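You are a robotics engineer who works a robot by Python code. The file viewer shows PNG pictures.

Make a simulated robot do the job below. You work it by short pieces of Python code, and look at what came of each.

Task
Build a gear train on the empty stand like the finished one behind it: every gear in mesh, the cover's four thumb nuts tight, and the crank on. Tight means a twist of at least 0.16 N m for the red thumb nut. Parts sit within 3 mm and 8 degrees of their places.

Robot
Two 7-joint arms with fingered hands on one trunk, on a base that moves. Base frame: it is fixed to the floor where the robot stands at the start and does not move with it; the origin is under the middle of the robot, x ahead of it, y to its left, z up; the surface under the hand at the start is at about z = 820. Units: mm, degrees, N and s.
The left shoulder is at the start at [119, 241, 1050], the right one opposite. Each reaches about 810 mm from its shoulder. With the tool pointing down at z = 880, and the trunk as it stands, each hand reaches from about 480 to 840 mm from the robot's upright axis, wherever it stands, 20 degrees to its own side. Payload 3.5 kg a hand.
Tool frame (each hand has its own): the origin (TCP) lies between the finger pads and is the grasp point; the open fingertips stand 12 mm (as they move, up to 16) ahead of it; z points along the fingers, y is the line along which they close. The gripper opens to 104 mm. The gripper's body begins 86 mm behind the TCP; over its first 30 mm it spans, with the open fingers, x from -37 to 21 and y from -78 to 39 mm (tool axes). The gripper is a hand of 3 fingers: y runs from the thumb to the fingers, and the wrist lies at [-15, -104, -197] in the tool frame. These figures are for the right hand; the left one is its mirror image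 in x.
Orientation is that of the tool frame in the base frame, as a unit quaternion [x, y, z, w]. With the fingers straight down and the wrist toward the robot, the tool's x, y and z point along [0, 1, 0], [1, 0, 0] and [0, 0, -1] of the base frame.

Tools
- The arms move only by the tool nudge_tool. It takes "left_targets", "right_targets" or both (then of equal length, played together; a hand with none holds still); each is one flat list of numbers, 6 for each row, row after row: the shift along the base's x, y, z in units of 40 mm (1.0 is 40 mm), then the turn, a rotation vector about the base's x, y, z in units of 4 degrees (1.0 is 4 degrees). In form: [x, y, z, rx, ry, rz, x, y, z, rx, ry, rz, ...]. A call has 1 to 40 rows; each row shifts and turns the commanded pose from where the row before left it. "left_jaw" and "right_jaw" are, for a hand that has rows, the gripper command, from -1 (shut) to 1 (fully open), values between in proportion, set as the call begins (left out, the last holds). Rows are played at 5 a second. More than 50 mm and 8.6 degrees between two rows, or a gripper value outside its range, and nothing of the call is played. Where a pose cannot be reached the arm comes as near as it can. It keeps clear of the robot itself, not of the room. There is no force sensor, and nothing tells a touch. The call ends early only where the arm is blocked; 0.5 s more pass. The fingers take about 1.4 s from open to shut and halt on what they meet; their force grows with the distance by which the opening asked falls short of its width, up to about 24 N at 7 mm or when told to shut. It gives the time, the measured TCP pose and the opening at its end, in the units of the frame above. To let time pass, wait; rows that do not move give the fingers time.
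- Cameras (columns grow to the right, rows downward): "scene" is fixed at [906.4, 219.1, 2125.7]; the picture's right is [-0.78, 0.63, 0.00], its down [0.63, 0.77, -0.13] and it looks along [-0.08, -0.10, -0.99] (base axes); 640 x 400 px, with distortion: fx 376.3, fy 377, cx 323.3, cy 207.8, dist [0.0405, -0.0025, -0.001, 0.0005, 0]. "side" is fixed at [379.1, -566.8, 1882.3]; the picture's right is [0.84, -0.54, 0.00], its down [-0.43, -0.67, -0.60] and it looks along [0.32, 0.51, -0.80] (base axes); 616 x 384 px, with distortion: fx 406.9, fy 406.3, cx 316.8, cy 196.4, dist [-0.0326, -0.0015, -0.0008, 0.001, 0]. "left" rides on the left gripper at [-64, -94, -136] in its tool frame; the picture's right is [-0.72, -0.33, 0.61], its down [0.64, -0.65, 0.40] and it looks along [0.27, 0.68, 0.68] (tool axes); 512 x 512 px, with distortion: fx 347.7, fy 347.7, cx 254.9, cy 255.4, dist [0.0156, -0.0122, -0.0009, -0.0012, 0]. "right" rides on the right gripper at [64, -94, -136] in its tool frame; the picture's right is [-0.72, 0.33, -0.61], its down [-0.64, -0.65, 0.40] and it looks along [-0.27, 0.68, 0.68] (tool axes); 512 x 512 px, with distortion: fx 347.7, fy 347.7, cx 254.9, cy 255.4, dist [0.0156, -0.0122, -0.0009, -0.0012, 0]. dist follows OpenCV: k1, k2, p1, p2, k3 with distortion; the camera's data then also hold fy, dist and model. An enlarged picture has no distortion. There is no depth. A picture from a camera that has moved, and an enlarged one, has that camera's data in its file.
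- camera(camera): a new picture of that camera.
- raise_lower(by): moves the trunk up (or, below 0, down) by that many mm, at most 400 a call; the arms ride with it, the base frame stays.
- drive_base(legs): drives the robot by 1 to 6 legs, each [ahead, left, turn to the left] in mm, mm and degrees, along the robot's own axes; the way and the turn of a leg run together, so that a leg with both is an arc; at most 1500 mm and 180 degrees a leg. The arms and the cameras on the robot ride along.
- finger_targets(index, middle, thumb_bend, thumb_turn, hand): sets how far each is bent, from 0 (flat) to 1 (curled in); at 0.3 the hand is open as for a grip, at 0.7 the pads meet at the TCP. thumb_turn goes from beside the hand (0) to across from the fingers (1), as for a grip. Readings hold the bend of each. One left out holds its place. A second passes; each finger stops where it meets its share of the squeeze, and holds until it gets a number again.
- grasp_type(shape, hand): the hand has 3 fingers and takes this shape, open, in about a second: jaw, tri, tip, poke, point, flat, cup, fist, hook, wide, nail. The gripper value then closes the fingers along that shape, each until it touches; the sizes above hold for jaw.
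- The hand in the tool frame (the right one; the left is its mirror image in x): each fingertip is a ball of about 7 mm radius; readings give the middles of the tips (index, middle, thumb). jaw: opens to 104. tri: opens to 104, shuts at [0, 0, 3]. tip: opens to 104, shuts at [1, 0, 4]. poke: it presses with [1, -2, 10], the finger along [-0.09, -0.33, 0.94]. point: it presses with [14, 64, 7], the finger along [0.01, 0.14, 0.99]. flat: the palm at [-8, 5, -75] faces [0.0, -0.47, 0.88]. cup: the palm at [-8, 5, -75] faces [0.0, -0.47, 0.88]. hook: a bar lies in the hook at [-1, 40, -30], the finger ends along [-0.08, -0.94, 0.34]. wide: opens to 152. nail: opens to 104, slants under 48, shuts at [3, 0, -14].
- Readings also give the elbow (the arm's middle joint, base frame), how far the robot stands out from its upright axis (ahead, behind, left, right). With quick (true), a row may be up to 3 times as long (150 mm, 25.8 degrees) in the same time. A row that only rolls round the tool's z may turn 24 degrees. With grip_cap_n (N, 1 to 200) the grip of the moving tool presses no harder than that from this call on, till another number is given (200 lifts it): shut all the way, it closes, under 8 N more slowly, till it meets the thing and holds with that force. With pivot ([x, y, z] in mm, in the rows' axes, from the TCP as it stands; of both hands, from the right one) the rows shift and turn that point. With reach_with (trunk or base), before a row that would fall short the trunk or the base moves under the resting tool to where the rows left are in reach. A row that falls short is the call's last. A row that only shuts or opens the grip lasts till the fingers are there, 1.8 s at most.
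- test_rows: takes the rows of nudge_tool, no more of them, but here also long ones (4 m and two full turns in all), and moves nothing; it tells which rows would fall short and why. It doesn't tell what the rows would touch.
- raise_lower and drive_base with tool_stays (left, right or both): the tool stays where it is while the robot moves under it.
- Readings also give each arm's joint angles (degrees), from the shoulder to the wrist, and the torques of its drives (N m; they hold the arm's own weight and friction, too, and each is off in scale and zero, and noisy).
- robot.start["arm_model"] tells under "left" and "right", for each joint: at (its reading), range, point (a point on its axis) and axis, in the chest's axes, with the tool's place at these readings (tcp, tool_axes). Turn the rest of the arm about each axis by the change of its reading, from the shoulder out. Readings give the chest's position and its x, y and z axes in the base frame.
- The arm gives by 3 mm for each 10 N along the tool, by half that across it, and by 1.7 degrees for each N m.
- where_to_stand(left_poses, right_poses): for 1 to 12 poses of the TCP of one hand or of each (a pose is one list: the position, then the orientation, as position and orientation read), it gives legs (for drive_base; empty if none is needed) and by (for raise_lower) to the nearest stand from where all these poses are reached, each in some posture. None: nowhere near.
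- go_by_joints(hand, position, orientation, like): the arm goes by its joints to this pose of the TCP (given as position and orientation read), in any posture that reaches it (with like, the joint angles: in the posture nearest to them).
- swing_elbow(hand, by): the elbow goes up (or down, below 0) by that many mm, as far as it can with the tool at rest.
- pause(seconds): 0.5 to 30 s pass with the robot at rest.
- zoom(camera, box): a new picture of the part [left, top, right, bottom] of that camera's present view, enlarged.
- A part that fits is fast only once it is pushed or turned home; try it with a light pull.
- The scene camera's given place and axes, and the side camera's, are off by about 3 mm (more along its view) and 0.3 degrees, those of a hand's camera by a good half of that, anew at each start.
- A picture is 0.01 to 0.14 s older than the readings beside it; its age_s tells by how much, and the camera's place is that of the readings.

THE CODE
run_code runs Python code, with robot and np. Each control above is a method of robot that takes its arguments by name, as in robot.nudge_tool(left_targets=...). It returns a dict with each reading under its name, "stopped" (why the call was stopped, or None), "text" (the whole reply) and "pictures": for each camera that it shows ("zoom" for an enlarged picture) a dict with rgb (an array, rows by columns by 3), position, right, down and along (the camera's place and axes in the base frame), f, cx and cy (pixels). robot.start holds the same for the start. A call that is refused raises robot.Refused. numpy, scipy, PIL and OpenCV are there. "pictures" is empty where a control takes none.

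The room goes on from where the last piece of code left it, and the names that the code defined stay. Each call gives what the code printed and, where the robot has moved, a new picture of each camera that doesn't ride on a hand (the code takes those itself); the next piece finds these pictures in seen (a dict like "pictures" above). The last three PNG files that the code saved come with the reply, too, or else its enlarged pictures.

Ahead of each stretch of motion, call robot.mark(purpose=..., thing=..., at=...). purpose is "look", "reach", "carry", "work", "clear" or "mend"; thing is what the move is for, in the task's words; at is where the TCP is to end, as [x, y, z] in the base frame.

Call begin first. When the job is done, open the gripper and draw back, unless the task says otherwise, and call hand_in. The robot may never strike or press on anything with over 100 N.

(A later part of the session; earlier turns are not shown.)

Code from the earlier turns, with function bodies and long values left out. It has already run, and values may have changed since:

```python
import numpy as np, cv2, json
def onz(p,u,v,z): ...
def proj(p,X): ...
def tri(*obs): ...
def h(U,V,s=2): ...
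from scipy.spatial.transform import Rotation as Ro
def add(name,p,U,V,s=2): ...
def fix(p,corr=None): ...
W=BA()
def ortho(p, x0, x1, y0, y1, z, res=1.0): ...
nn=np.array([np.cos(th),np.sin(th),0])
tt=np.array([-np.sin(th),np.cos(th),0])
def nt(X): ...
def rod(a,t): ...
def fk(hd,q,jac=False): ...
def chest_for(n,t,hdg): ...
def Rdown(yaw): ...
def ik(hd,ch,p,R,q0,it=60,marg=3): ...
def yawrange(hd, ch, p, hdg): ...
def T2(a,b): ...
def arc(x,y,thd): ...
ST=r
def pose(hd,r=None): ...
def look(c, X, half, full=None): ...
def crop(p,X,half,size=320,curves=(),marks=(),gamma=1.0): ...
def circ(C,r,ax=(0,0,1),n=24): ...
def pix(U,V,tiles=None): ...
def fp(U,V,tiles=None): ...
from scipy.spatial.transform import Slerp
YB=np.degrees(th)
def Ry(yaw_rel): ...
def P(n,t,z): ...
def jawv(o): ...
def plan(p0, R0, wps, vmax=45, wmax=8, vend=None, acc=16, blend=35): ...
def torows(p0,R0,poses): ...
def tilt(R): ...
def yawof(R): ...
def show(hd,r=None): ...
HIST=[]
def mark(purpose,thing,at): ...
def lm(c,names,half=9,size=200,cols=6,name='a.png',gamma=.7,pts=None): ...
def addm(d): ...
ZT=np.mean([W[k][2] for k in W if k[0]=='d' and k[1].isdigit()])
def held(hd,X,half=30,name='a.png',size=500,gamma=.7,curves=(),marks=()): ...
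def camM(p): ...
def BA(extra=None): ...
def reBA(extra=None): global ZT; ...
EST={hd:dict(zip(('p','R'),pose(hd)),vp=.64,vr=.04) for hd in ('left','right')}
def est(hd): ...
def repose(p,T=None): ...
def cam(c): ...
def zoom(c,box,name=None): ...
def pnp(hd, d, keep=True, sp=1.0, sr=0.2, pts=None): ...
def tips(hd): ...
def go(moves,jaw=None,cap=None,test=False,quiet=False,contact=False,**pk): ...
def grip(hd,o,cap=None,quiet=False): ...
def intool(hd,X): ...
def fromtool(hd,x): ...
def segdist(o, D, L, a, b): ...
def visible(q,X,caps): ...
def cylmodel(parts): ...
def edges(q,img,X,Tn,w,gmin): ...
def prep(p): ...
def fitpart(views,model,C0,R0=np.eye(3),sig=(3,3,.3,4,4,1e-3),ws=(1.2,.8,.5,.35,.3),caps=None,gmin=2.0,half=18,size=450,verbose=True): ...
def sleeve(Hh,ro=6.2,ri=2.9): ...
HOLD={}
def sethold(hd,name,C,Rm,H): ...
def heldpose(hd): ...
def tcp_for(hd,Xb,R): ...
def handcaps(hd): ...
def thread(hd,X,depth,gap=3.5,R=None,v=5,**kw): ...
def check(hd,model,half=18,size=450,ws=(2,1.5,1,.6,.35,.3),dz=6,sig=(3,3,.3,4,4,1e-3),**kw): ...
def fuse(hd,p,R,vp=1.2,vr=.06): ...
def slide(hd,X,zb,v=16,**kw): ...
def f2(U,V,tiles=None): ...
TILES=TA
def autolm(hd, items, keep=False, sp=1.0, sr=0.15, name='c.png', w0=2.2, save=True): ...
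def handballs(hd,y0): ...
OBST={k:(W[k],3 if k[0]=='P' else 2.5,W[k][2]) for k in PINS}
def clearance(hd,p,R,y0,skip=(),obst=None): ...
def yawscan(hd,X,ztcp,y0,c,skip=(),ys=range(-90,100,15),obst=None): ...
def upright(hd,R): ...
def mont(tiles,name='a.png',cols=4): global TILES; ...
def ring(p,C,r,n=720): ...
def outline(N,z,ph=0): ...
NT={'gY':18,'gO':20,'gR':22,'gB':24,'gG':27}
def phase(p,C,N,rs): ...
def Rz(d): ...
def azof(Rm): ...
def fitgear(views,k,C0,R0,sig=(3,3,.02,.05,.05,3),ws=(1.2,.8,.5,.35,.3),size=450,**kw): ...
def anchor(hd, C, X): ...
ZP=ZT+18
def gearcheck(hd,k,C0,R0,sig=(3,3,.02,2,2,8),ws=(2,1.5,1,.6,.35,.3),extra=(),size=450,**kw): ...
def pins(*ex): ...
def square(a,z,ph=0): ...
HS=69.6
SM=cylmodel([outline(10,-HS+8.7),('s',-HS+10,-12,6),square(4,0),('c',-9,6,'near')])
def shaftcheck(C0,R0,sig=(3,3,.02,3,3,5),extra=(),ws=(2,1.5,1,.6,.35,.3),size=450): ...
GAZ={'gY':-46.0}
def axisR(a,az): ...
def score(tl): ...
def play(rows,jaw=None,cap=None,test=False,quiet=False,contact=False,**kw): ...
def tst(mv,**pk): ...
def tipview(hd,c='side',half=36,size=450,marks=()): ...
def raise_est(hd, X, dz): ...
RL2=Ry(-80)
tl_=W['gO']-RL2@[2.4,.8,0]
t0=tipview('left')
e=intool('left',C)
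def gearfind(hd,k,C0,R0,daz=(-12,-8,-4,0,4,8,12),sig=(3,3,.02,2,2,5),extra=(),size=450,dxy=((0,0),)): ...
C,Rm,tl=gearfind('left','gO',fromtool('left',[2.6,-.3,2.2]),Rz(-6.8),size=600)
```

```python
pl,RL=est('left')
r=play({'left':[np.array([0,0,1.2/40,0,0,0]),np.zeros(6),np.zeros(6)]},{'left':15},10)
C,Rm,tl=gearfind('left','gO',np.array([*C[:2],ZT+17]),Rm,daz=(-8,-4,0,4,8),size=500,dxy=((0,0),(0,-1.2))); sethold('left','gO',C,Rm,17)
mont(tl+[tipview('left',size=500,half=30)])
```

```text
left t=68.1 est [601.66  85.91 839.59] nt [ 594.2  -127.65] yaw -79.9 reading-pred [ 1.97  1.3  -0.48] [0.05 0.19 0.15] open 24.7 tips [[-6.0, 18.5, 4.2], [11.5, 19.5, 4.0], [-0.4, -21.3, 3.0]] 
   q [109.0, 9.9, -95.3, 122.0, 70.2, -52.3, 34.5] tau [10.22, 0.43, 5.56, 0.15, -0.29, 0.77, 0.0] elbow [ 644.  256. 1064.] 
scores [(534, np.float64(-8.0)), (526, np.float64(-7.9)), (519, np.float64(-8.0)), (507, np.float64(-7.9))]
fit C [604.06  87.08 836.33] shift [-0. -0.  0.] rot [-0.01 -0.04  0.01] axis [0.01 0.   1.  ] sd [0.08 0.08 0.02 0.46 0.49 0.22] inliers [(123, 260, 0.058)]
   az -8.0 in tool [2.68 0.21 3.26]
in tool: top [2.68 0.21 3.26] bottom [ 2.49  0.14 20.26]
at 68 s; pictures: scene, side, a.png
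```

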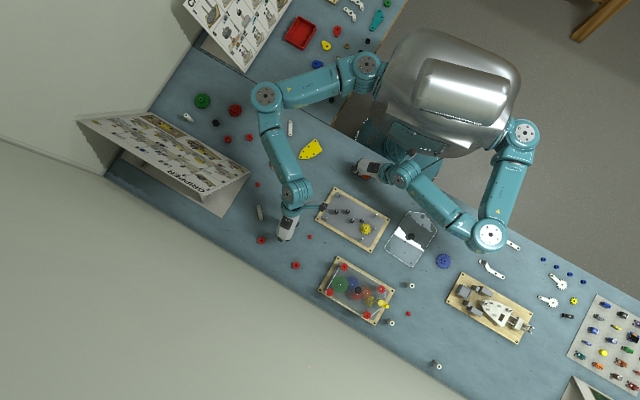

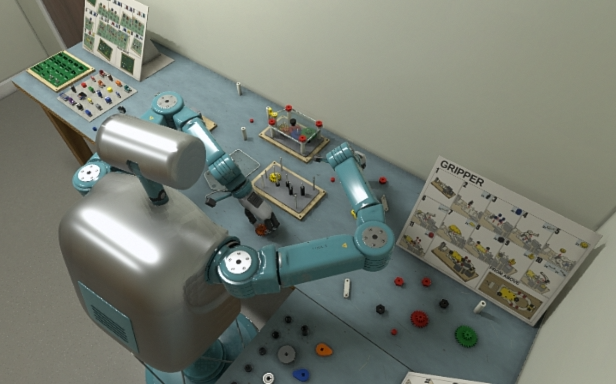

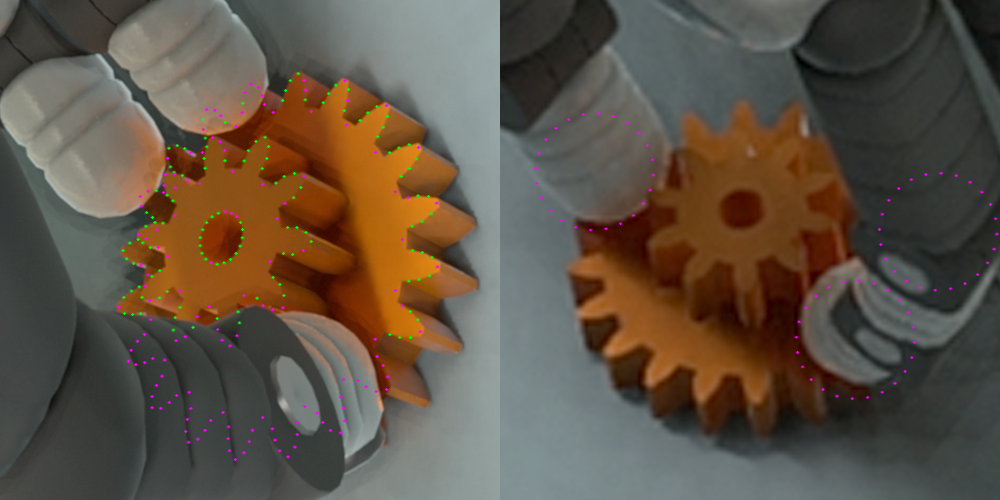

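```python
ps=look('side',W['gO']-[0,0,6],30); pc=look('scene',W['gO']-[0,0,6],30)
print(tri((fix(TILES[1][3]),*pix(740,207)[1:]),(fix(TILES[0][3]),*pix(222,238)[1:])))
caps=handcaps('left')
C2,Rm2,tl=fitgear([ps,pc],'gO',np.array([604.5,87.5,837.3]),Rz(-8),sig=(3,3,3,1,1,2),size=600); mont(tl)
print(ST['left_bend'],ST['left_position'],HIST[-2]['left_position'],HIST[-3]['left_position'])
```

```text
(array([602.06,  88.24, 839.22]), [0.29, 0.29])
fit C [605.    87.58 836.52] shift [ 0.5   0.08 -0.78] rot [ 0.04 -0.12 -0.24] axis [-0. -0.  1.] sd [0.12 0.16 0.31 0.85 0.77 0.34] inliers [(35, 260, 0.107), (22, 260, 0.102)]
[0.62, 0.61, 0.6, 1.0] [603.4, 87.2, 839.3] [602.4, 86.9, 840.0] [602.4, 86.5, 839.8]
at 68 s; pictures: a.png
```

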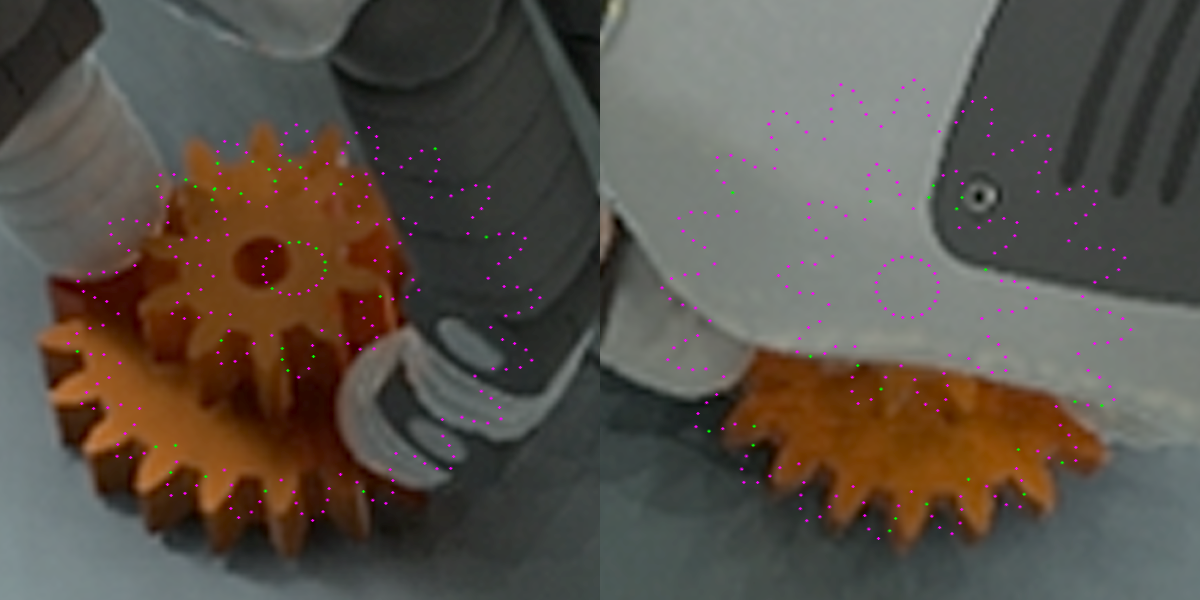

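```python
res=[]
for z in (836.3,837.3,838.3,839.3):
    C0=onz(*fp(262,262,[(0,0,600,TILES[0][3],TILES[0][4])]),z)
    C2,Rm2,tl=fitgear([ps,pc],'gO',C0,Rz(-8),sig=(2,2,1,1,1,2),size=600,ws=(.8,.5,.35,.3)); res.append((score(tl)+score(tl[1:]),tl))
mont(max(res,key=lambda a:a[0])[1])
```

```text
fit C [603.03  89.95 836.04] shift [ 0.15  0.06 -0.26] rot [-1.09 -0.   -0.45] axis [0.   0.02 1.  ] sd [0.09 0.11 0.21 0.67 0.65 0.23] inliers [(86, 260, 0.088), (41, 260, 0.081)]
fit C [602.87  89.6  836.64] shift [ 0.21  0.35 -0.66] rot [-0.78  0.06 -0.2 ] axis [0.   0.01 1.  ] sd [0.1  0.13 0.25 0.74 0.65 0.25] inliers [(90, 260, 0.095), (39, 260, 0.094)]
fit C [602.87  89.57 836.68] shift [ 0.42  0.94 -1.62] rot [-0.6   0.1  -0.18] axis [0.   0.01 1.  ] sd [0.11 0.15 0.26 0.84 0.66 0.25] inliers [(89, 260, 0.1), (39, 260, 0.113)]
fit C [602.41  87.88 839.23] shift [ 0.18 -0.12 -0.07] rot [-1.11  1.3   0.04] axis [0.02 0.02 1.  ] sd [0.1  0.14 0.23 0.67 0.64 0.31] inliers [(81, 260, 0.088), (22, 260, 0.071)]
at 68 s; pictures: a.png
```

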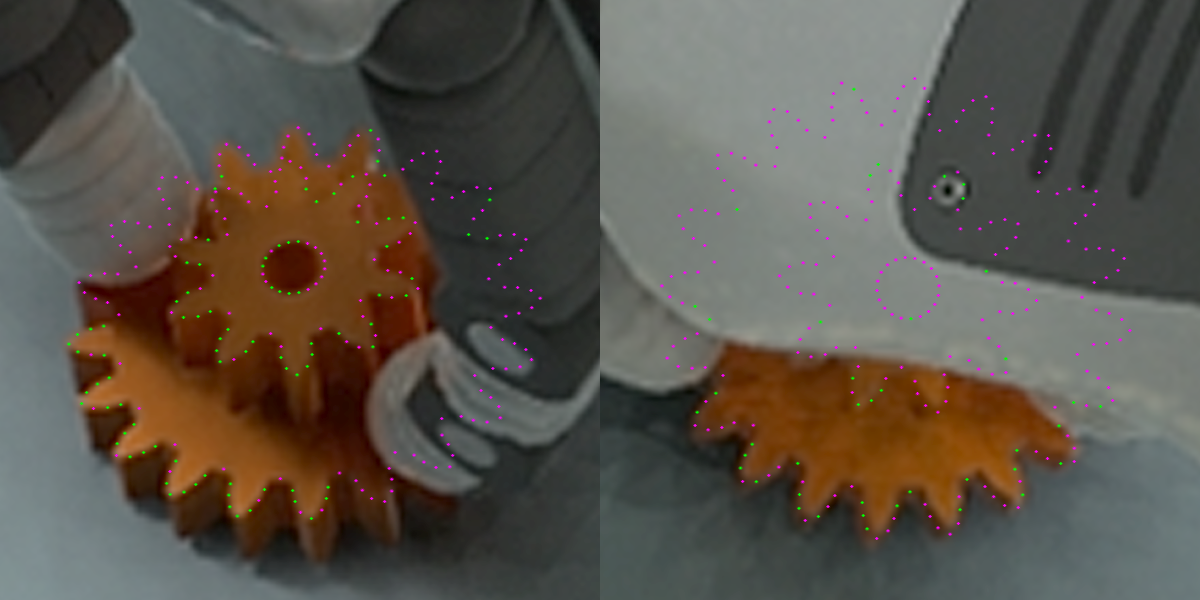

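```python
GP=np.array([602.9,89.7,ZT+17])
mark('mend','orange gear',est('left')[0])
r=grip('left',29,quiet=True)
C,Rm,tl0=gearfind('left','gO',*heldpose('left'),daz=(-4,0,4),sig=(3,3,.02,.1,.1,3),size=400)
r=play({'left':[np.array([0,0,1.3/40,0,0,0])]})
C,Rm,tl1=gearfind('left','gO',np.array([*C[:2],C[2]]),Rm,daz=(0,),sig=(3,3,.02,.1,.1,3),size=400,dxy=((0,0),(.7,-.5),(-.7,.5)))
mont(tl0+tl1+[tipview('left',size=400,half=30)])
```

```text
scores [(568, np.float64(-8.0)), (567, np.float64(-7.9)), (563, np.float64(-7.9))]
fit C [603.88  86.31 836.2 ] shift [-0.01  0.   -0.  ] rot [ 0.02 -0.    0.  ] axis [0.02 0.   1.  ] sd [0.08 0.07 0.02 0.13 0.1  0.23] inliers [(135, 260, 0.081)]
   az -7.9 in tool [1.97 0.7  3.26]
left t=69.4 est [602.07  85.88 840.56] nt [ 594.58 -127.81] yaw -79.9 reading-pred [ 2.36  0.88 -0.97] [0.01 0.23 0.1 ] open 29.7 tips [[-6.2, 21.0, 3.7], [10.8, 22.3, 4.6], [0.5, -22.3, 3.2]] 
   q [109.1, 9.8, -95.1, 121.8, 70.5, -52.3, 34.4] tau [10.5, -0.3, 5.56, -0.07, -0.2, 0.64, -0.07] elbow [ 645.  252. 1065.] 
scores [(551, np.float64(-8.0)), (544, np.float64(-8.0)), (533, np.float64(-8.0))]
fit C [603.44  86.8  836.2 ] shift [ 0. -0.  0.] rot [ 0.01 -0.02  0.01] axis [0.01 0.   1.  ] sd [0.07 0.06 0.02 0.1  0.15 0.21] inliers [(133, 260, 0.073)]
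   az -8.0 in tool [ 1.66 -0.08  4.35]
at 69 s; pictures: scene, side, a.png
```

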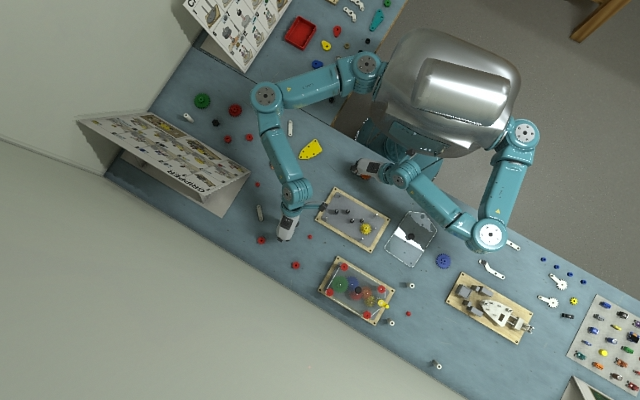

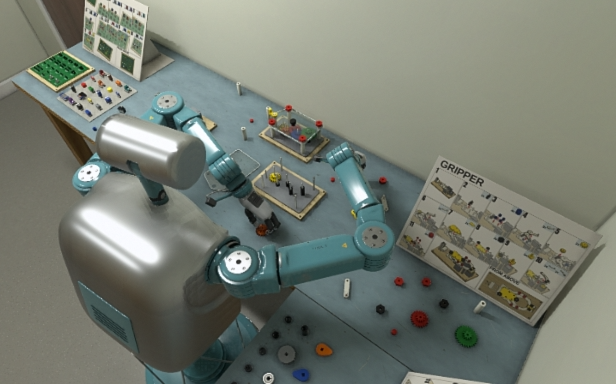

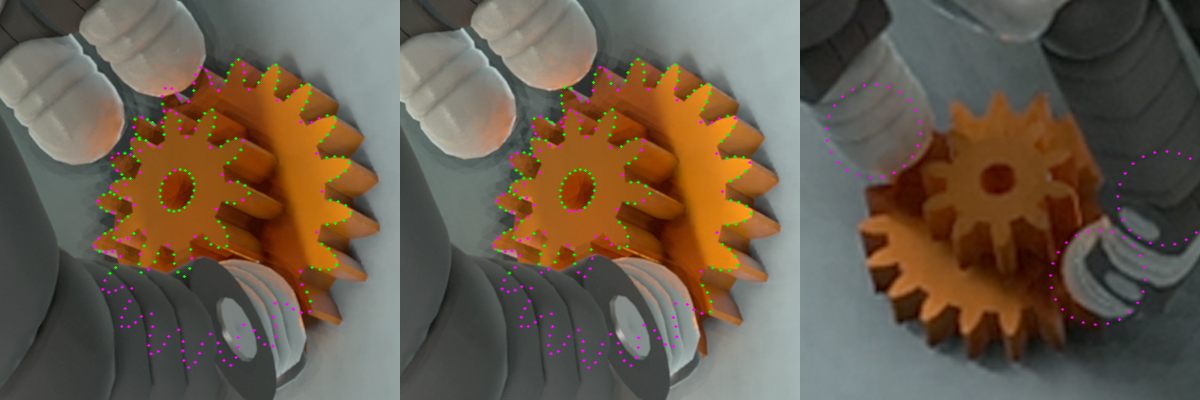

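```python
r=grip('left',15,10)
C,Rm,tl1=gearfind('left','gO',C,Rm,daz=(-10,-5,0,5,10),size=500,dxy=((0,0),(.7,-1.2)))
mont(tl1+[tipview('left',size=500,half=30)])
```

```text
left t=70.7 est [602.24  85.84 840.4 ] nt [ 594.73 -127.91] yaw -79.8 reading-pred [ 2.03  0.82 -0.66] [-0.1   0.16  0.09] open 17.2 tips [[-6.9, 14.8, 4.0], [10.7, 13.9, 2.8], [0.8, -13.9, 2.1]] 
   q [109.2, 9.8, -95.1, 121.8, 70.5, -52.3, 34.4] tau [10.19, -0.03, 5.39, 0.17, -0.24, 0.64, -0.01] elbow [ 645.  252. 1065.] 
scores [(323, np.float64(1.9)), (254, np.float64(-8.1)), (251, np.float64(-6.7)), (243, np.float64(-14.8))]
fit C [606.28  84.89 836.2 ] shift [ 0.08 -0.12  0.  ] rot [ 0.12 -0.21 -0.3 ] axis [ 0.01 -0.02  1.  ] sd [0.14 0.15 0.02 0.81 0.78 0.53] inliers [(77, 260, 0.087)]
   az 1.6 in tool [3.01 2.88 4.18]
at 71 s; pictures: scene, side, a.png
```

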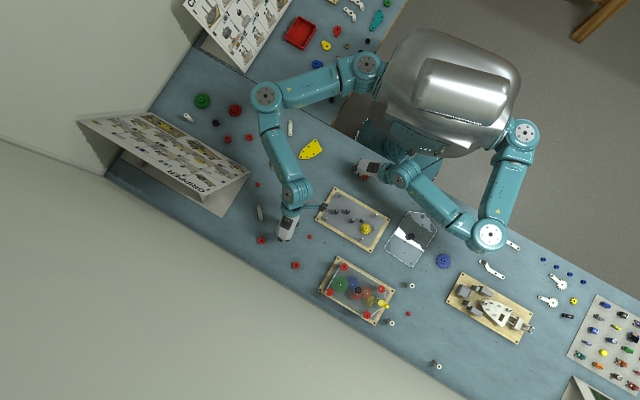

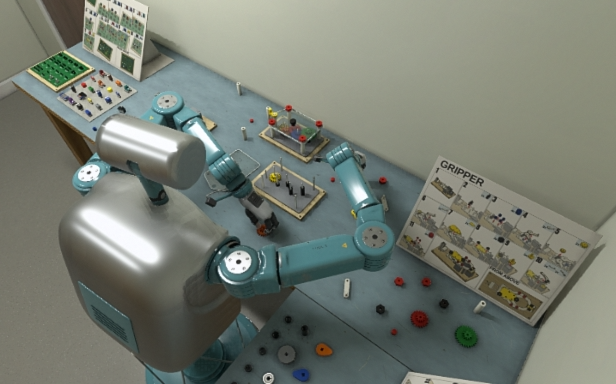

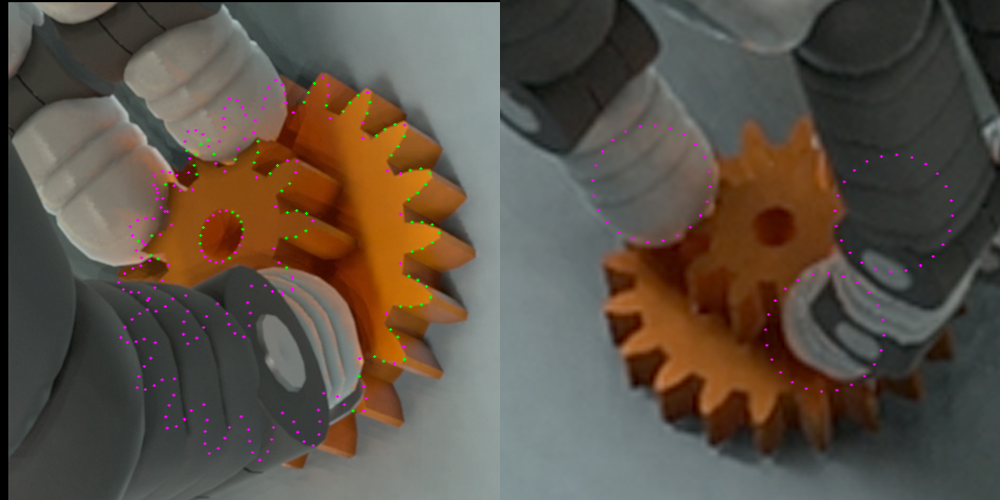

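```python
sethold('left','gO',C,Rm,17)
pl,RL=est('left'); mark('carry','orange gear',pl+[0,0,12])
r=go({'left':[(pl+nn*2+[0,0,12],RL,5)]})
C,Rm,tl1=gearfind('left','gO',*heldpose('left'),daz=(-2,0,2),size=500,dxy=((0,0),(-.5,.5)),sig=(3,3,.02,4,4,5))
mont(tl1+[tipview('left',size=500,half=30)])
```

```text
in tool: top [3.01 2.88 4.18] bottom [ 3.09  2.48 21.18]
left t=71.7 est [604.26  86.43 852.31] nt [ 596.83 -128.06] yaw -79.8 reading-pred [ 1.78  0.16 -0.1 ] [-0.09  0.14  0.08] open 17.5 tips [[-6.8, 15.0, 2.6], [10.4, 13.9, 3.4], [0.3, -14.2, 2.2]] 
   q [110.4, 9.8, -93.6, 121.6, 72.9, -53.0, 33.7] tau [10.53, -0.25, 5.72, -0.25, -0.18, 0.59, -0.02] elbow [ 643.  253. 1072.] 
scores [(418, np.float64(0.3)), (412, np.float64(-0.1)), (398, np.float64(-0.1)), (396, np.float64(-0.1))]
fit C [607.98  85.53 848.11] shift [-0.01 -0.09 -0.  ] rot [-0.06 -0.38 -0.18] axis [-0.04  0.03  1.  ] sd [0.1  0.11 0.02 0.79 0.79 0.49] inliers [(90, 260, 0.082)]
   az 0.1 in tool [2.77 2.66 4.18]
at 72 s; pictures: scene, side, a.png
```

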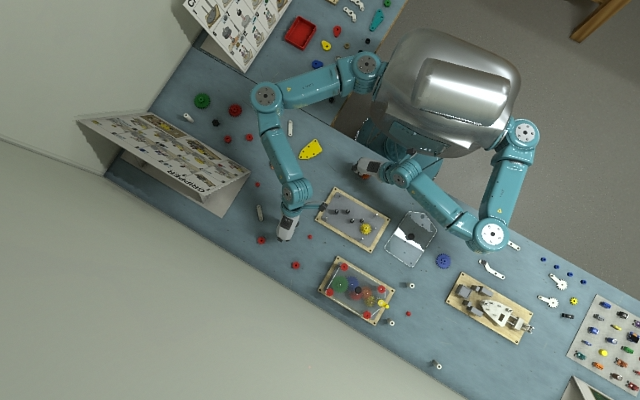

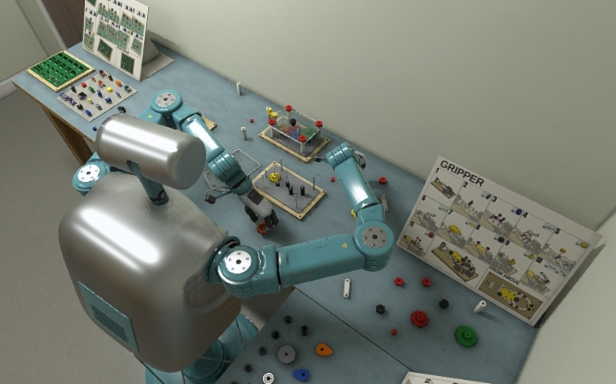

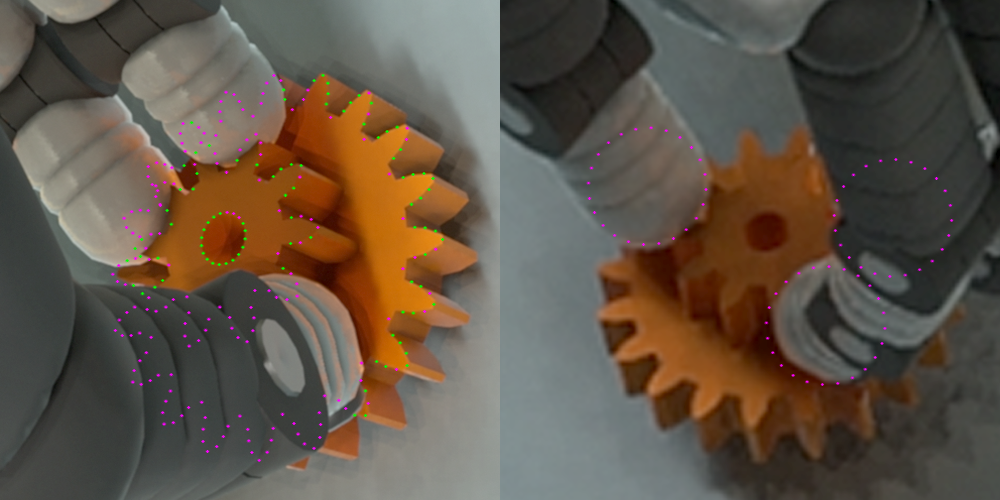

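```python
sethold('left','gO',C,Rm,17)
AX={'shaft':'white','gY':'yellow','gO':'orange','gR':'red','gB':'blue','gG':'green'}
def ang(a,b): d=W[AX[b]]-W[AX[a]]; return np.degrees(np.arctan2(d[1],d[0]))
def meshaz(a,b,psi):
    al=ang(a,b); return al+180-(180-10*(al-psi))/NT[b]
def wrap(x,per): return (x+per/2)%per-per/2
def meshR(hd,a,b,ywant):
    R=upright(hd,Ry(ywant)); az=azof(R@HOLD[hd]['R']); e=wrap(meshaz(a,b,GAZ[a])-az,360/NT[b]); print('yaw for mesh',ywant+e)
    return upright(hd,Ry(ywant+e))
def placedaz(k,az0,z0,cams=('side','scene'),size=400,daz=(-6,-3,0,3,6),sig=(.7,.7,.02,.05,.05,4)):
    C0=np.array([*W[AX[k]][:2],z0]); vs=[look(c,C0-[0,0,6],NT[k]+9) for c in cams]; res=[]
    for a in daz:
        C,Rm,tl=fitgear(vs,k,C0,Rz(az0+a),sig=sig,ws=(1,.6,.35,.3),size=size,verbose=False); res.append((sum(score([t]) for t in tl),C,Rm,tl))
    s,C,Rm,tl=max(res,key=lambda a:a[0]); print(k,'az %.1f'%azof(Rm),C-C0,[(a[0],round(float(azof(a[2])),1)) for a in res]); return azof(Rm),tl
az,tl=placedaz('gY',-46,ZP+17); GAZ['gY']=az; mont(tl,'b.png')
RL2=meshR('left','gY','gO',-8); tl_=tcp_for('left',W['orange']+[0,0,12],RL2)
OBST['gYw']=(W['yellow'],20,ZP+8); OBST['gYp']=(W['yellow'],12,ZP+17)
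print(clearance('left',tcp_for('left',[*W['orange'][:2],ZP+9],RL2),RL2,20,skip=('orange','k9')))
pl,RL=est('left'); mark('carry','orange gear',tl_)
r=go({'left':[(pl+nn*25+[0,0,70],RL),(P(680,-90,965),Ry(-50)),(tl_+[0,0,35],RL2),(tl_,RL2,15)]},vmax=35,blend=20)
d=autolm('left',pins('orange'),sr=.12)
C,Rm,tl=gearfind('left','gO',*heldpose('left'),daz=(-2,0,2),dxy=((0,0),(-.5,.5)),sig=(3,3,.02,4,4,5))
t2=held('side',C-[0,0,12],34,size=450,marks=[C,W['orange']]); mont(tl+[t2])
```

```text
in tool: top [2.77 2.66 4.18] bottom [ 3.18  3.38 21.16]
gY az -46.1 [ 0.6 -0.  -0. ] [(408, -51.8), (1173, -46.1), (1163, -46.2), (1153, -46.1), (449, -41.1)]
yaw for mesh -2.815342500061867
[(3.3, 'gYp'), (7.4, 'k18')]
left t=75.3 est [724.15 204.38 929.46] nt [750.13 -58.9 ] yaw -2.9 reading-pred [1.   2.86 1.13] [ 0.19 -0.14 -0.19] open 14.5 tips [[-6.9, 14.3, 4.1], [10.3, 13.6, 4.2], [0.1, -15.2, 2.9]] 
   q [128.1, 8.6, -95.8, 106.1, 75.1, -80.5, 92.5] tau [10.89, 1.33, 5.23, -1.18, -0.82, 0.15, -0.05] elbow [ 626.  246. 1160.] 
pnp left shift [-0.06  0.42 -0.75 -0.   -0.14 -0.02] sd [0.1  0.08 0.13 0.05 0.05 0.04] res mm 0.26 -> p [724.1  204.8  928.71] yaw -2.92 tilt 2.61
scores [(197, np.float64(77.5)), (191, np.float64(75.0)), (170, np.float64(78.2)), (166, np.float64(73.7))]
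fit C [724.5  208.97 924.36] shift [ 0.09  0.19 -0.  ] rot [-1.13  1.54  0.59] axis [0.   0.1  0.99] sd [0.19 0.19 0.02 1.32 1.36 0.69] inliers [(32, 260, 0.089)]
   az 78.2 in tool [3.96 1.8  4.19]
at 75 s; pictures: scene, side, b.png, c.png, a.png
```

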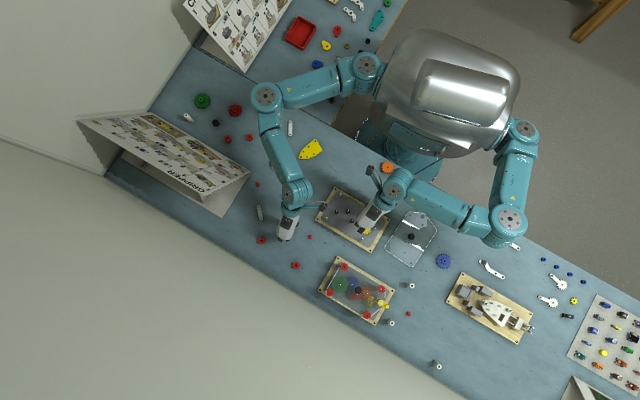

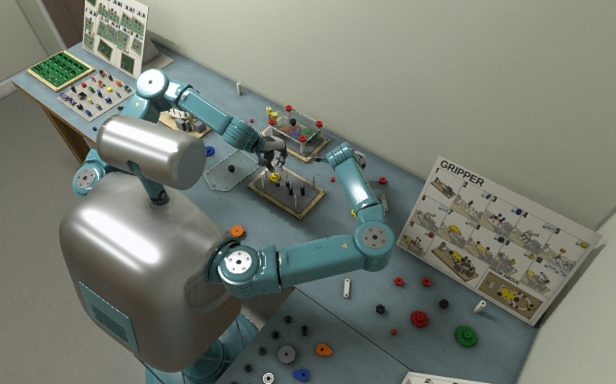

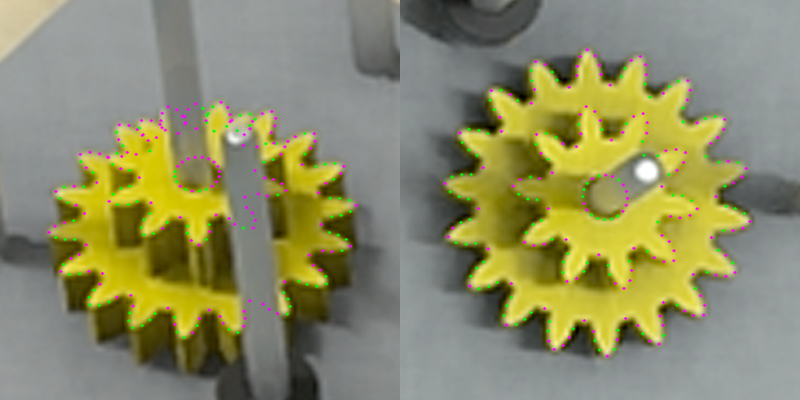

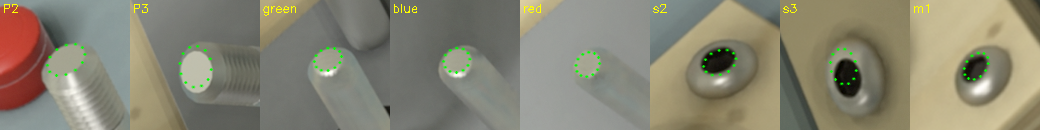

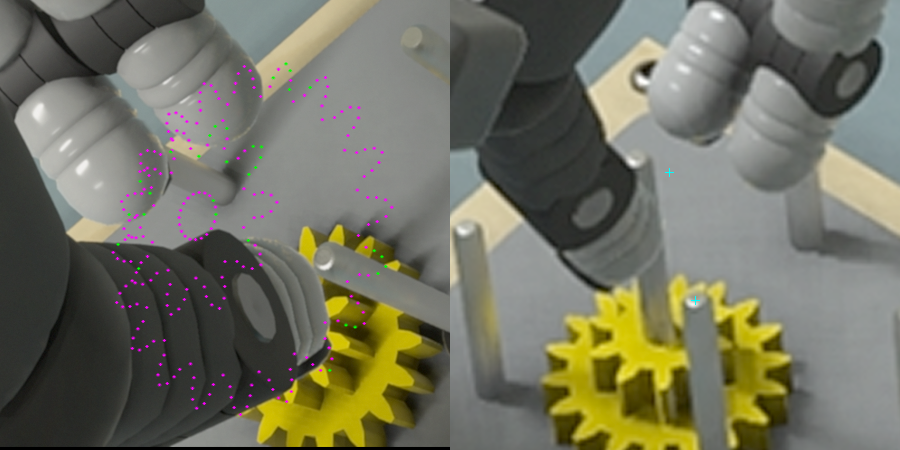

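```python
SCn=cam('scene'); X=onz(fix(SCn),387,167,ZT+12); print(nt(X))
t1=held('scene',X,50,size=500); t2=held('side',X,50,size=500); mont([t1,t2])
```

```text
[541.51 -73.63 831.33]
at 75 s; pictures: a.png
```

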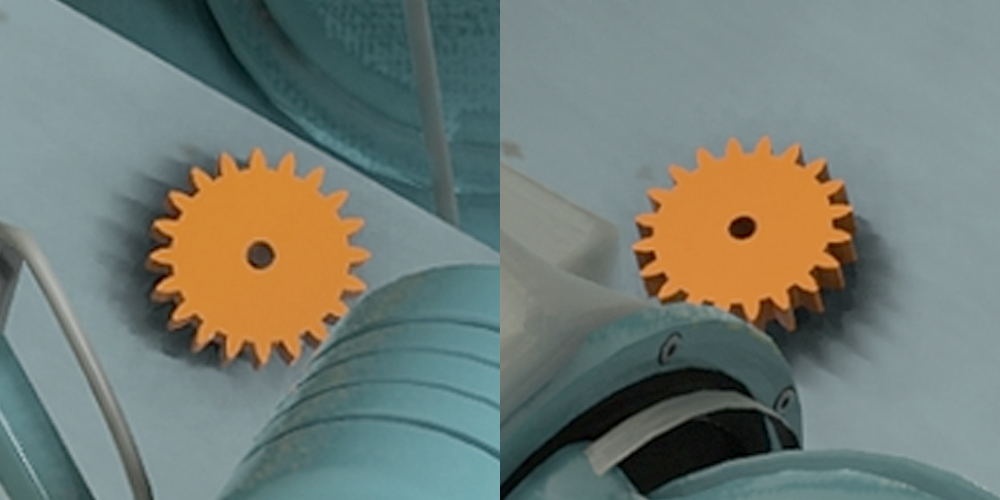

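```python
OM=cylmodel([('c',0,2.9),outline(20,0)])
X,e=tri(fp(260,254),fp(742,227)); print(X,e,nt(X))
vs=[TILES[0][3],TILES[1][3]]; a0=np.degrees(phase(vs[0],X,20,(19,20,21))) if False else None
res=[]
for a in range(0,18,3):
    C,Rm,tl=fitpart(vs,OM,X,Rz(a),sig=(1,1,1,.1,.1,4),ws=(1,.6,.35,.3),half=30,caps=[],verbose=False); res.append((sum(score([t]) for t in tl),C,Rm))
_,GC,GR=max(res,key=lambda a:a[0]); print(GC,GC[2]-ZT,azof(GR)); W['gOf']=np.array([*GC[:2],ZT+17])
bx=np.array([*ST['robot x, y, heading'][:2],0]); print('base nt',nt(bx))
ch=chest_for(nt(bx)[0]-115,nt(bx)[1]-10,25.9)
def Rzy(z,y):
    z=np.array(z,float); z/=np.linalg.norm(z); y=np.array(y,float); y-=z*(y@z); y/=np.linalg.norm(y); return np.stack([np.cross(y,z),y,z],1)
UP=np.array([0,0,1.])
def track(hd,q,wps,n=14):
    qs=[]
    for (a,Ra),(b,Rb) in zip(wps[:-1],wps[1:]):
        sl=Slerp([0,1],Ro.from_matrix([Ra,Rb]))
        for s in np.linspace(0,1,n)[1:]:
            q,e,Pj=ik(hd,ch,a+(b-a)*s,sl(s).as_matrix(),q)
            if e>1: return None
            qs.append(q)
    return q,Pj
qr0=ik('right',ch,W['gOf']+[0,0,60],Ry(20),ST['right_joint angles'],200); ql0=ik('left',ch,P(650,150,960),Ry(0),ST['left_joint angles'],200); print(qr0[:2],ql0[:2])
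for G in (P(620,-20,1020),P(620,-20,1100)):
  for roll in (-60,-45,-20,0,30,45,70,90):
    y=nn*np.cos(np.radians(roll))+UP*np.sin(np.radians(roll)); o=[]
    for hd,q0,w0,z in (('right',qr0[0],(W['gOf']+[0,0,60],Ry(20)),tt),('left',ql0[0],(P(650,150,960),Ry(0)),-tt)):
        r_=track(hd,q0,[w0,(G,Rzy(z,y))]); o.append(None if r_ is None else (r_[0].round().tolist(),nt(r_[1][3]).round().tolist()))
    print(G[2],roll,o)
```

```text
[533.89 120.68 836.46] [0.1, 0.1] [542.66 -71.57 836.46]
[533.93 120.87 836.1 ] 16.769776922199412 15.291554963209576
base nt [251.45 -50.24   0.  ]
(array([ 103.44,   25.95,  -76.1 ,  141.  ,   61.71, -104.86,   93.  ]), np.float64(4.3462602642331225)) (array([131.94,  47.23, -97.9 , 121.77,  75.82, -77.22,  71.65]), np.float64(0.0261803265877185))
1020.0 -60 [([75.0, 40.0, -42.0, 132.0, 73.0, -68.0, 160.0], [515.0, -444.0, 944.0]), ([114.0, 50.0, -89.0, 123.0, 101.0, -35.0, 141.0], [423.0, 424.0, 1082.0])]
1020.0 -45 [([71.0, 41.0, -42.0, 137.0, 59.0, -65.0, 154.0], [505.0, -449.0, 929.0]), ([111.0, 52.0, -88.0, 128.0, 79.0, -29.0, 147.0], [417.0, 430.0, 1068.0])]
1020.0 -20 [None, ([92.0, 53.0, -76.0, 133.0, 42.0, -27.0, 150.0], [409.0, 433.0, 1007.0])]
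1020.0 0 [None, ([74.0, 50.0, -64.0, 132.0, 22.0, -22.0, 141.0], [396.0, 424.0, 947.0])]
1020.0 30 [None, ([55.0, 42.0, -50.0, 125.0, 11.0, -2.0, 114.0], [377.0, 393.0, 878.0])]
1020.0 45 [None, ([53.0, 39.0, -49.0, 119.0, 10.0, 10.0, 100.0], [378.0, 381.0, 865.0])]
1020.0 70 [None, ([57.0, 36.0, -52.0, 107.0, 9.0, 32.0, 81.0], [398.0, 366.0, 868.0])]
1020.0 90 [None, ([62.0, 32.0, -54.0, 97.0, 5.0, 48.0, 70.0], [421.0, 353.0, 878.0])]
1100.0 -60 [([89.0, 36.0, -39.0, 126.0, 82.0, -76.0, 163.0], [543.0, -425.0, 996.0]), ([124.0, 48.0, -84.0, 118.0, 113.0, -42.0, 140.0], [422.0, 416.0, 1121.0])]
1100.0 -45 [([85.0, 37.0, -39.0, 132.0, 70.0, -73.0, 157.0], [537.0, -430.0, 981.0]), ([122.0, 50.0, -85.0, 124.0, 96.0, -35.0, 142.0], [415.0, 424.0, 1112.0])]
1100.0 -20 [None, ([110.0, 53.0, -79.0, 131.0, 59.0, -28.0, 149.0], [413.0, 433.0, 1071.0])]
1100.0 0 [None, ([93.0, 51.0, -67.0, 133.0, 35.0, -26.0, 144.0], [416.0, 428.0, 1012.0])]
1100.0 30 [None, ([70.0, 44.0, -51.0, 128.0, 20.0, -11.0, 118.0], [410.0, 402.0, 927.0])]
1100.0 45 [None, ([66.0, 41.0, -49.0, 123.0, 21.0, 1.0, 101.0], [410.0, 390.0, 908.0])]
1100.0 70 [None, ([71.0, 39.0, -56.0, 112.0, 25.0, 24.0, 77.0], [426.0, 384.0, 920.0])]
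1100.0 90 [None, ([78.0, 37.0, -63.0, 103.0, 22.0, 42.0, 65.0], [446.0, 376.0, 943.0])]
at 75 s; pictures: none, as the robot has not moved
```

```python
al=ang('shaft','gY'); psi=al-(180-18*(al+180-GAZ['gY']))/10
R=upright('right',Ry(72)); e=wrap(psi-azof(R@HOLD['right']['R']),36); YS=72+e; print('yaw for mesh',YS,'square rel',wrap(azof(R@HOLD['right']['R'])+e-YB,90))
R2=upright('right',Ry(YS)); tg=tcp_for('right',W['white']+[0,0,32],R2)
print(clearance('right',tcp_for('right',[*W['white'][:2],ZP],R2),R2,18,skip=('white',)))
RLH=Rzy(-tt,nn+UP); pl,RL=est('left'); pr,R=est('right')
rl=torows(pl,RL,plan(pl,RL,[(pl+[0,0,40],RL),(P(760,120,1030),Slerp([0,1],Ro.from_matrix([RL,RLH]))(.45).as_matrix()),(P(755,210,1090),RLH)],blend=25))
rr=[np.zeros(6)]*3+torows(pr,R,plan(pr,R,[(pr+[0,0,20],R,12),(pr+[-10,0,125],R),(tg+[0,0,35],R2),(tg,R2,20)],vmax=35))
r=play({'left':rl,'right':rr},test=True)
```

```text
yaw for mesh 84.35580364419542 square rel 9.589976843938615
[(8.5, 'orange'), (10.8, 'yellow')]
rows 21 every row is in reach
at 75 s; pictures: scene, side
```

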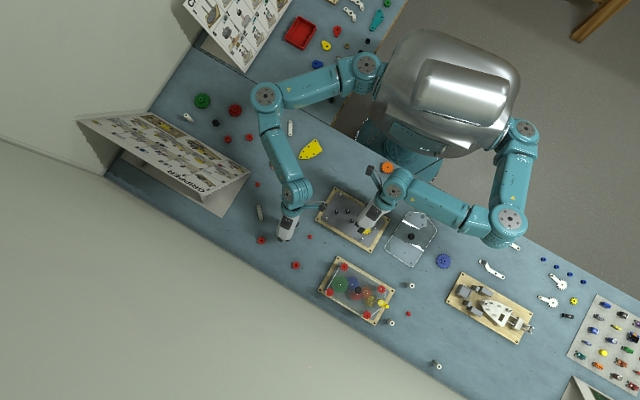

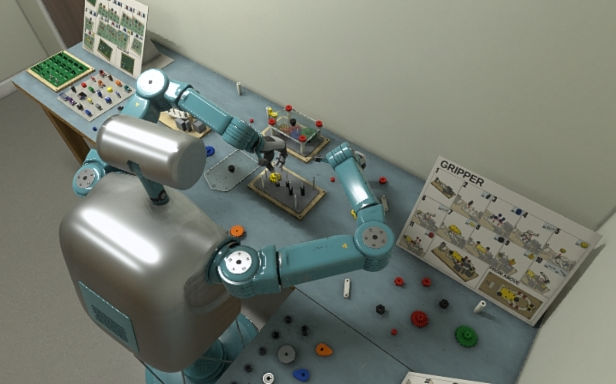

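```python
mark('carry','white input shaft with pinion',tg)
r=play({'left':rl,'right':rr},{'left':62})
d=autolm('right',pins('white'),sr=.12)
C0,R0=heldpose('right'); ps=look('side',C0-[0,0,50],45)
C,Rm,tl=shaftcheck(C0,R0,size=600)
t2=crop(ps,C-[0,0,55],42,600,gamma=.8,curves=[circ(C-Rm[:,2]*HS,12),circ(C-Rm[:,2]*(HS-8.7),12),circ(C-Rm[:,2]*(HS-8.7),6)],marks=[W['white']]); mont(tl+[t2])
```

```text
left t=79.9 est [ 635.82  458.11 1090.09] nt [755.08 209.72] yaw 0.0 reading-pred [1.15 0.16 1.2 ] [ 0.48 -0.04  0.46] open 60.1 tips [[-5.9, 38.3, 3.8], [10.4, 37.7, 3.7], [0.4, -39.3, 2.7]] 
   q [44.4, 53.2, -12.1, 103.6, 160.7, -42.4, -27.7] tau [8.7, 5.21, 4.54, 2.45, 0.77, 0.23, -0.06] elbow [438. 448. 900.] 
right t=79.9 est [705.86 251.01 953.23] nt [749.11  -8.83] yaw 84.4 reading-pred [-1.3   1.97  2.31] [ 0.19 -0.02  0.01] open 6.8 tips [[6.4, 7.4, 3.8], [-10.8, 10.1, 3.8], [0.0, -10.1, 2.1]] 
   q [111.5, 30.6, -77.5, 106.5, 96.1, -64.3, -2.8] tau [8.97, 0.15, 7.48, -0.75, 0.02, 0.86, 0.04] elbow [ 676. -382. 1086.] 
pnp right shift [-0.29  0.73  0.18  0.15  0.   -0.03] sd [0.13 0.11 0.26 0.05 0.06 0.03] res mm 0.19 -> p [705.57 251.74 953.41] yaw 84.39 tilt 4.81
fit C [708.51 256.56 978.6 ] shift [-0.5  1.   0. ] rot [-0.02 -2.95  0.35] axis [-0.05 -0.    1.  ] sd [0.16 0.2  0.02 0.31 0.23 1.17] inliers [(65, 243, 0.072)]
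   az -149.8 in tool [ -6.01   4.7  -24.66]
at 80 s; pictures: scene, side, c.png, a.png
```

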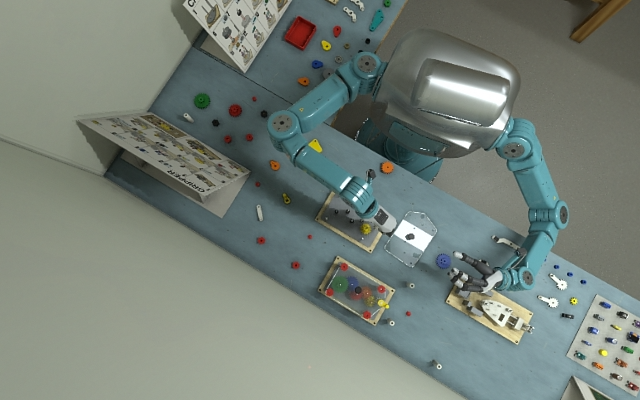

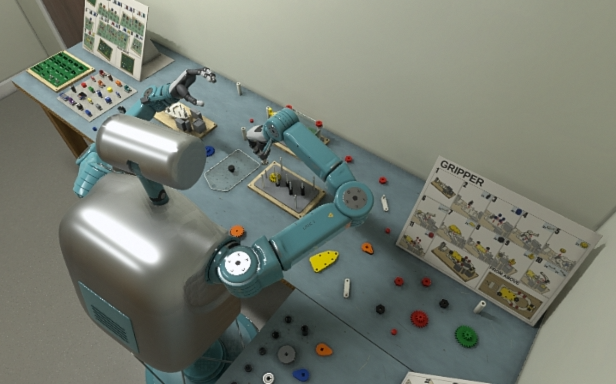

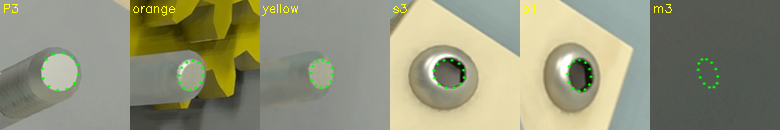

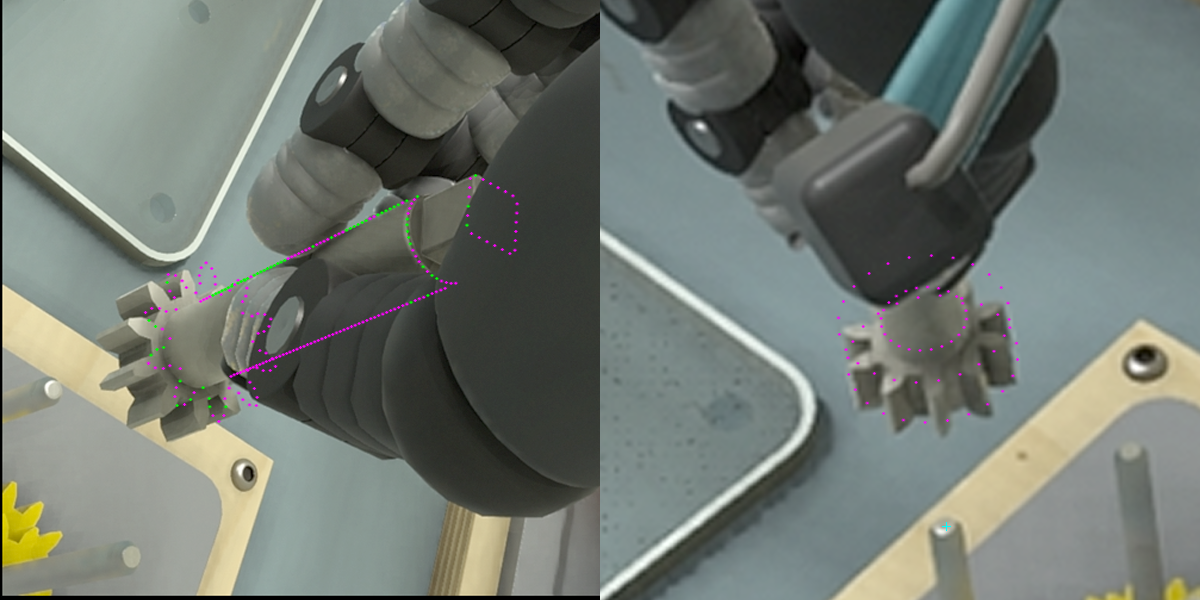

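```python
ph=TILES[0][3]; pr,R=est('right')
caps=handcaps('right')+[(fromtool('right',[64,-94,-136]),fromtool('right',[62,-96,-146]),17,17)]
res=[]
for bx in (-2,0,2):
  for by in (-2,0,2):
    for da in (0,4):
      Bt=C-Rm[:,2]*HS+R@[bx,by,0]; Rm0=axisR(C-Bt,azof(Rm)+da)
      C1,Rm1,tl=fitpart([ph,ps],SM,C,Rm0,sig=(2,2,1,2,2,6),ws=(1.5,1,.6,.35,.3),half=42,gmin=1.2,size=600,verbose=False,caps=caps); res.append((score(tl)+score(tl[1:]),C1,Rm1,tl))
res.sort(key=lambda a:-a[0])
for s,C1,Rm1,tl in res[:5]: print(s,intool('right',C1),intool('right',C1-Rm1[:,2]*HS),round(azof(Rm1),1),Rm1[:,2])
_,C,Rm,tl=res[0]; mont(tl)
```

```text
140 [ -6.08   4.57 -24.64] [-2.1  -1.23 44.61] -149.7 [-0.03  0.05  1.  ]
137 [ -6.18   4.49 -24.63] [-2.08 -1.13 44.62] -149.2 [-0.03  0.04  1.  ]
87 [ -5.64   4.8  -24.67] [-4.3   1.46 44.83] -152.6 [-0.06  0.    1.  ]
85 [ -5.76   4.24 -24.63] [-4.33 -0.58 44.78] -144.7 [-0.07  0.02  1.  ]
84 [ -5.84   4.42 -24.62] [-2.03  1.1  44.79] -157.2 [-0.03  0.01  1.  ]
at 80 s; pictures: a.png
```

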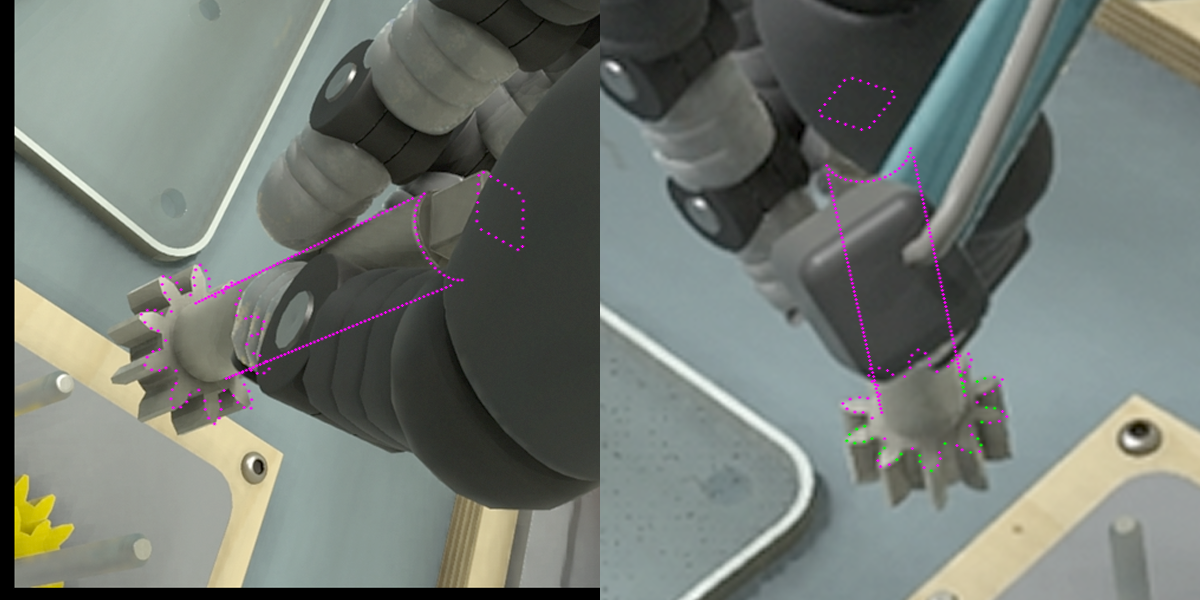

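```python
_vis=visible
def visible(q,X,caps):
    return _vis(q,X,[c for c in caps if np.linalg.norm(c[0]-q['position'])>30])
C1,Rm1,tl=fitpart([ph,ps],SM,C+R@[.36,-.52,-1],Rm,sig=(2,2,.7,2,2,6),ws=(.8,.6,.35,.3),half=42,gmin=1.0,size=600,caps=caps); sethold('right','shaft',C1,Rm1,HS)
R=upright('right',Ry(84)); e=wrap(psi-azof(R@HOLD['right']['R']),36); YS=84+e; print(YS)
R2=upright('right',Ry(YS)); tg=tcp_for('right',W['white']+[0,0,4],R2)
r=go({'right':[(tg+[0,0,18],R2,10),(tg,R2,8)]},blend=3)
d=autolm('right',pins('white','m3'),sr=.12)
C0,R0=heldpose('right'); ps=look('side',C0-[0,0,50],45); ph=look('right',C0-[0,0,35],42)
caps=handcaps('right')+[(fromtool('right',[64,-94,-136]),fromtool('right',[62,-96,-146]),17,17)]
C,Rm,tl=fitpart([ph,ps],SM,C0,R0,sig=(2,2,.3,2,2,6),ws=(1,.8,.6,.35,.3),half=42,gmin=1.0,size=600,caps=caps); sethold('right','shaft',C,Rm,HS); mont(tl); print(C-Rm[:,2]*HS-W['white'],wrap(psi-azof(Rm),36))
```

```text
fit C [708.32 255.79 979.55] shift [-0.01 -0.03  0.03] rot [-0.29  0.19  0.65] axis [-0.03  0.05  1.  ] sd [0.29 0.66 0.59 0.33 0.26 0.76] inliers [(89, 243, 0.088), (23, 243, 0.103)]
in tool: top [ -5.71   4.02 -25.67] bottom [-1.46 -2.04 43.54]
83.03979730549202
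right t=81.1 est [705.96 251.96 923.92] nt [749.53  -7.96] yaw 83.2 reading-pred [0.17 0.21 0.86] [-0.44 -0.03  0.15] open 6.8 tips [[6.4, 7.4, 3.8], [-10.8, 10.1, 3.8], [0.0, -10.1, 2.1]] 
   q [106.7, 33.1, -78.4, 109.2, 92.3, -59.5, -2.0] tau [9.0, 0.24, 7.69, 0.42, 0.07, 0.91, 0.02] elbow [ 673. -395. 1054.] 
pnp right shift [ 0.74 -0.64 -0.72 -0.16  0.09  0.11] sd [0.13 0.18 0.29 0.1  0.09 0.09] res mm 0.14 -> p [706.7  251.32 923.2 ] yaw 83.31 tilt 5.88
fit C [710.47 254.45 949.38] shift [ 0.14  0.37 -0.03] rot [-0.37  0.2   0.74] axis [0.01 0.01 1.  ] sd [0.21 0.45 0.32 0.34 0.22 0.79] inliers [(86, 243, 0.09), (3, 243, 0.078)]
in tool: top [ -5.92   4.35 -25.6 ] bottom [-1.34 -2.09 43.55]
[ 0.59 -0.89  3.22] -0.8627158841284199
at 81 s; pictures: scene, side, c.png, a.png
```

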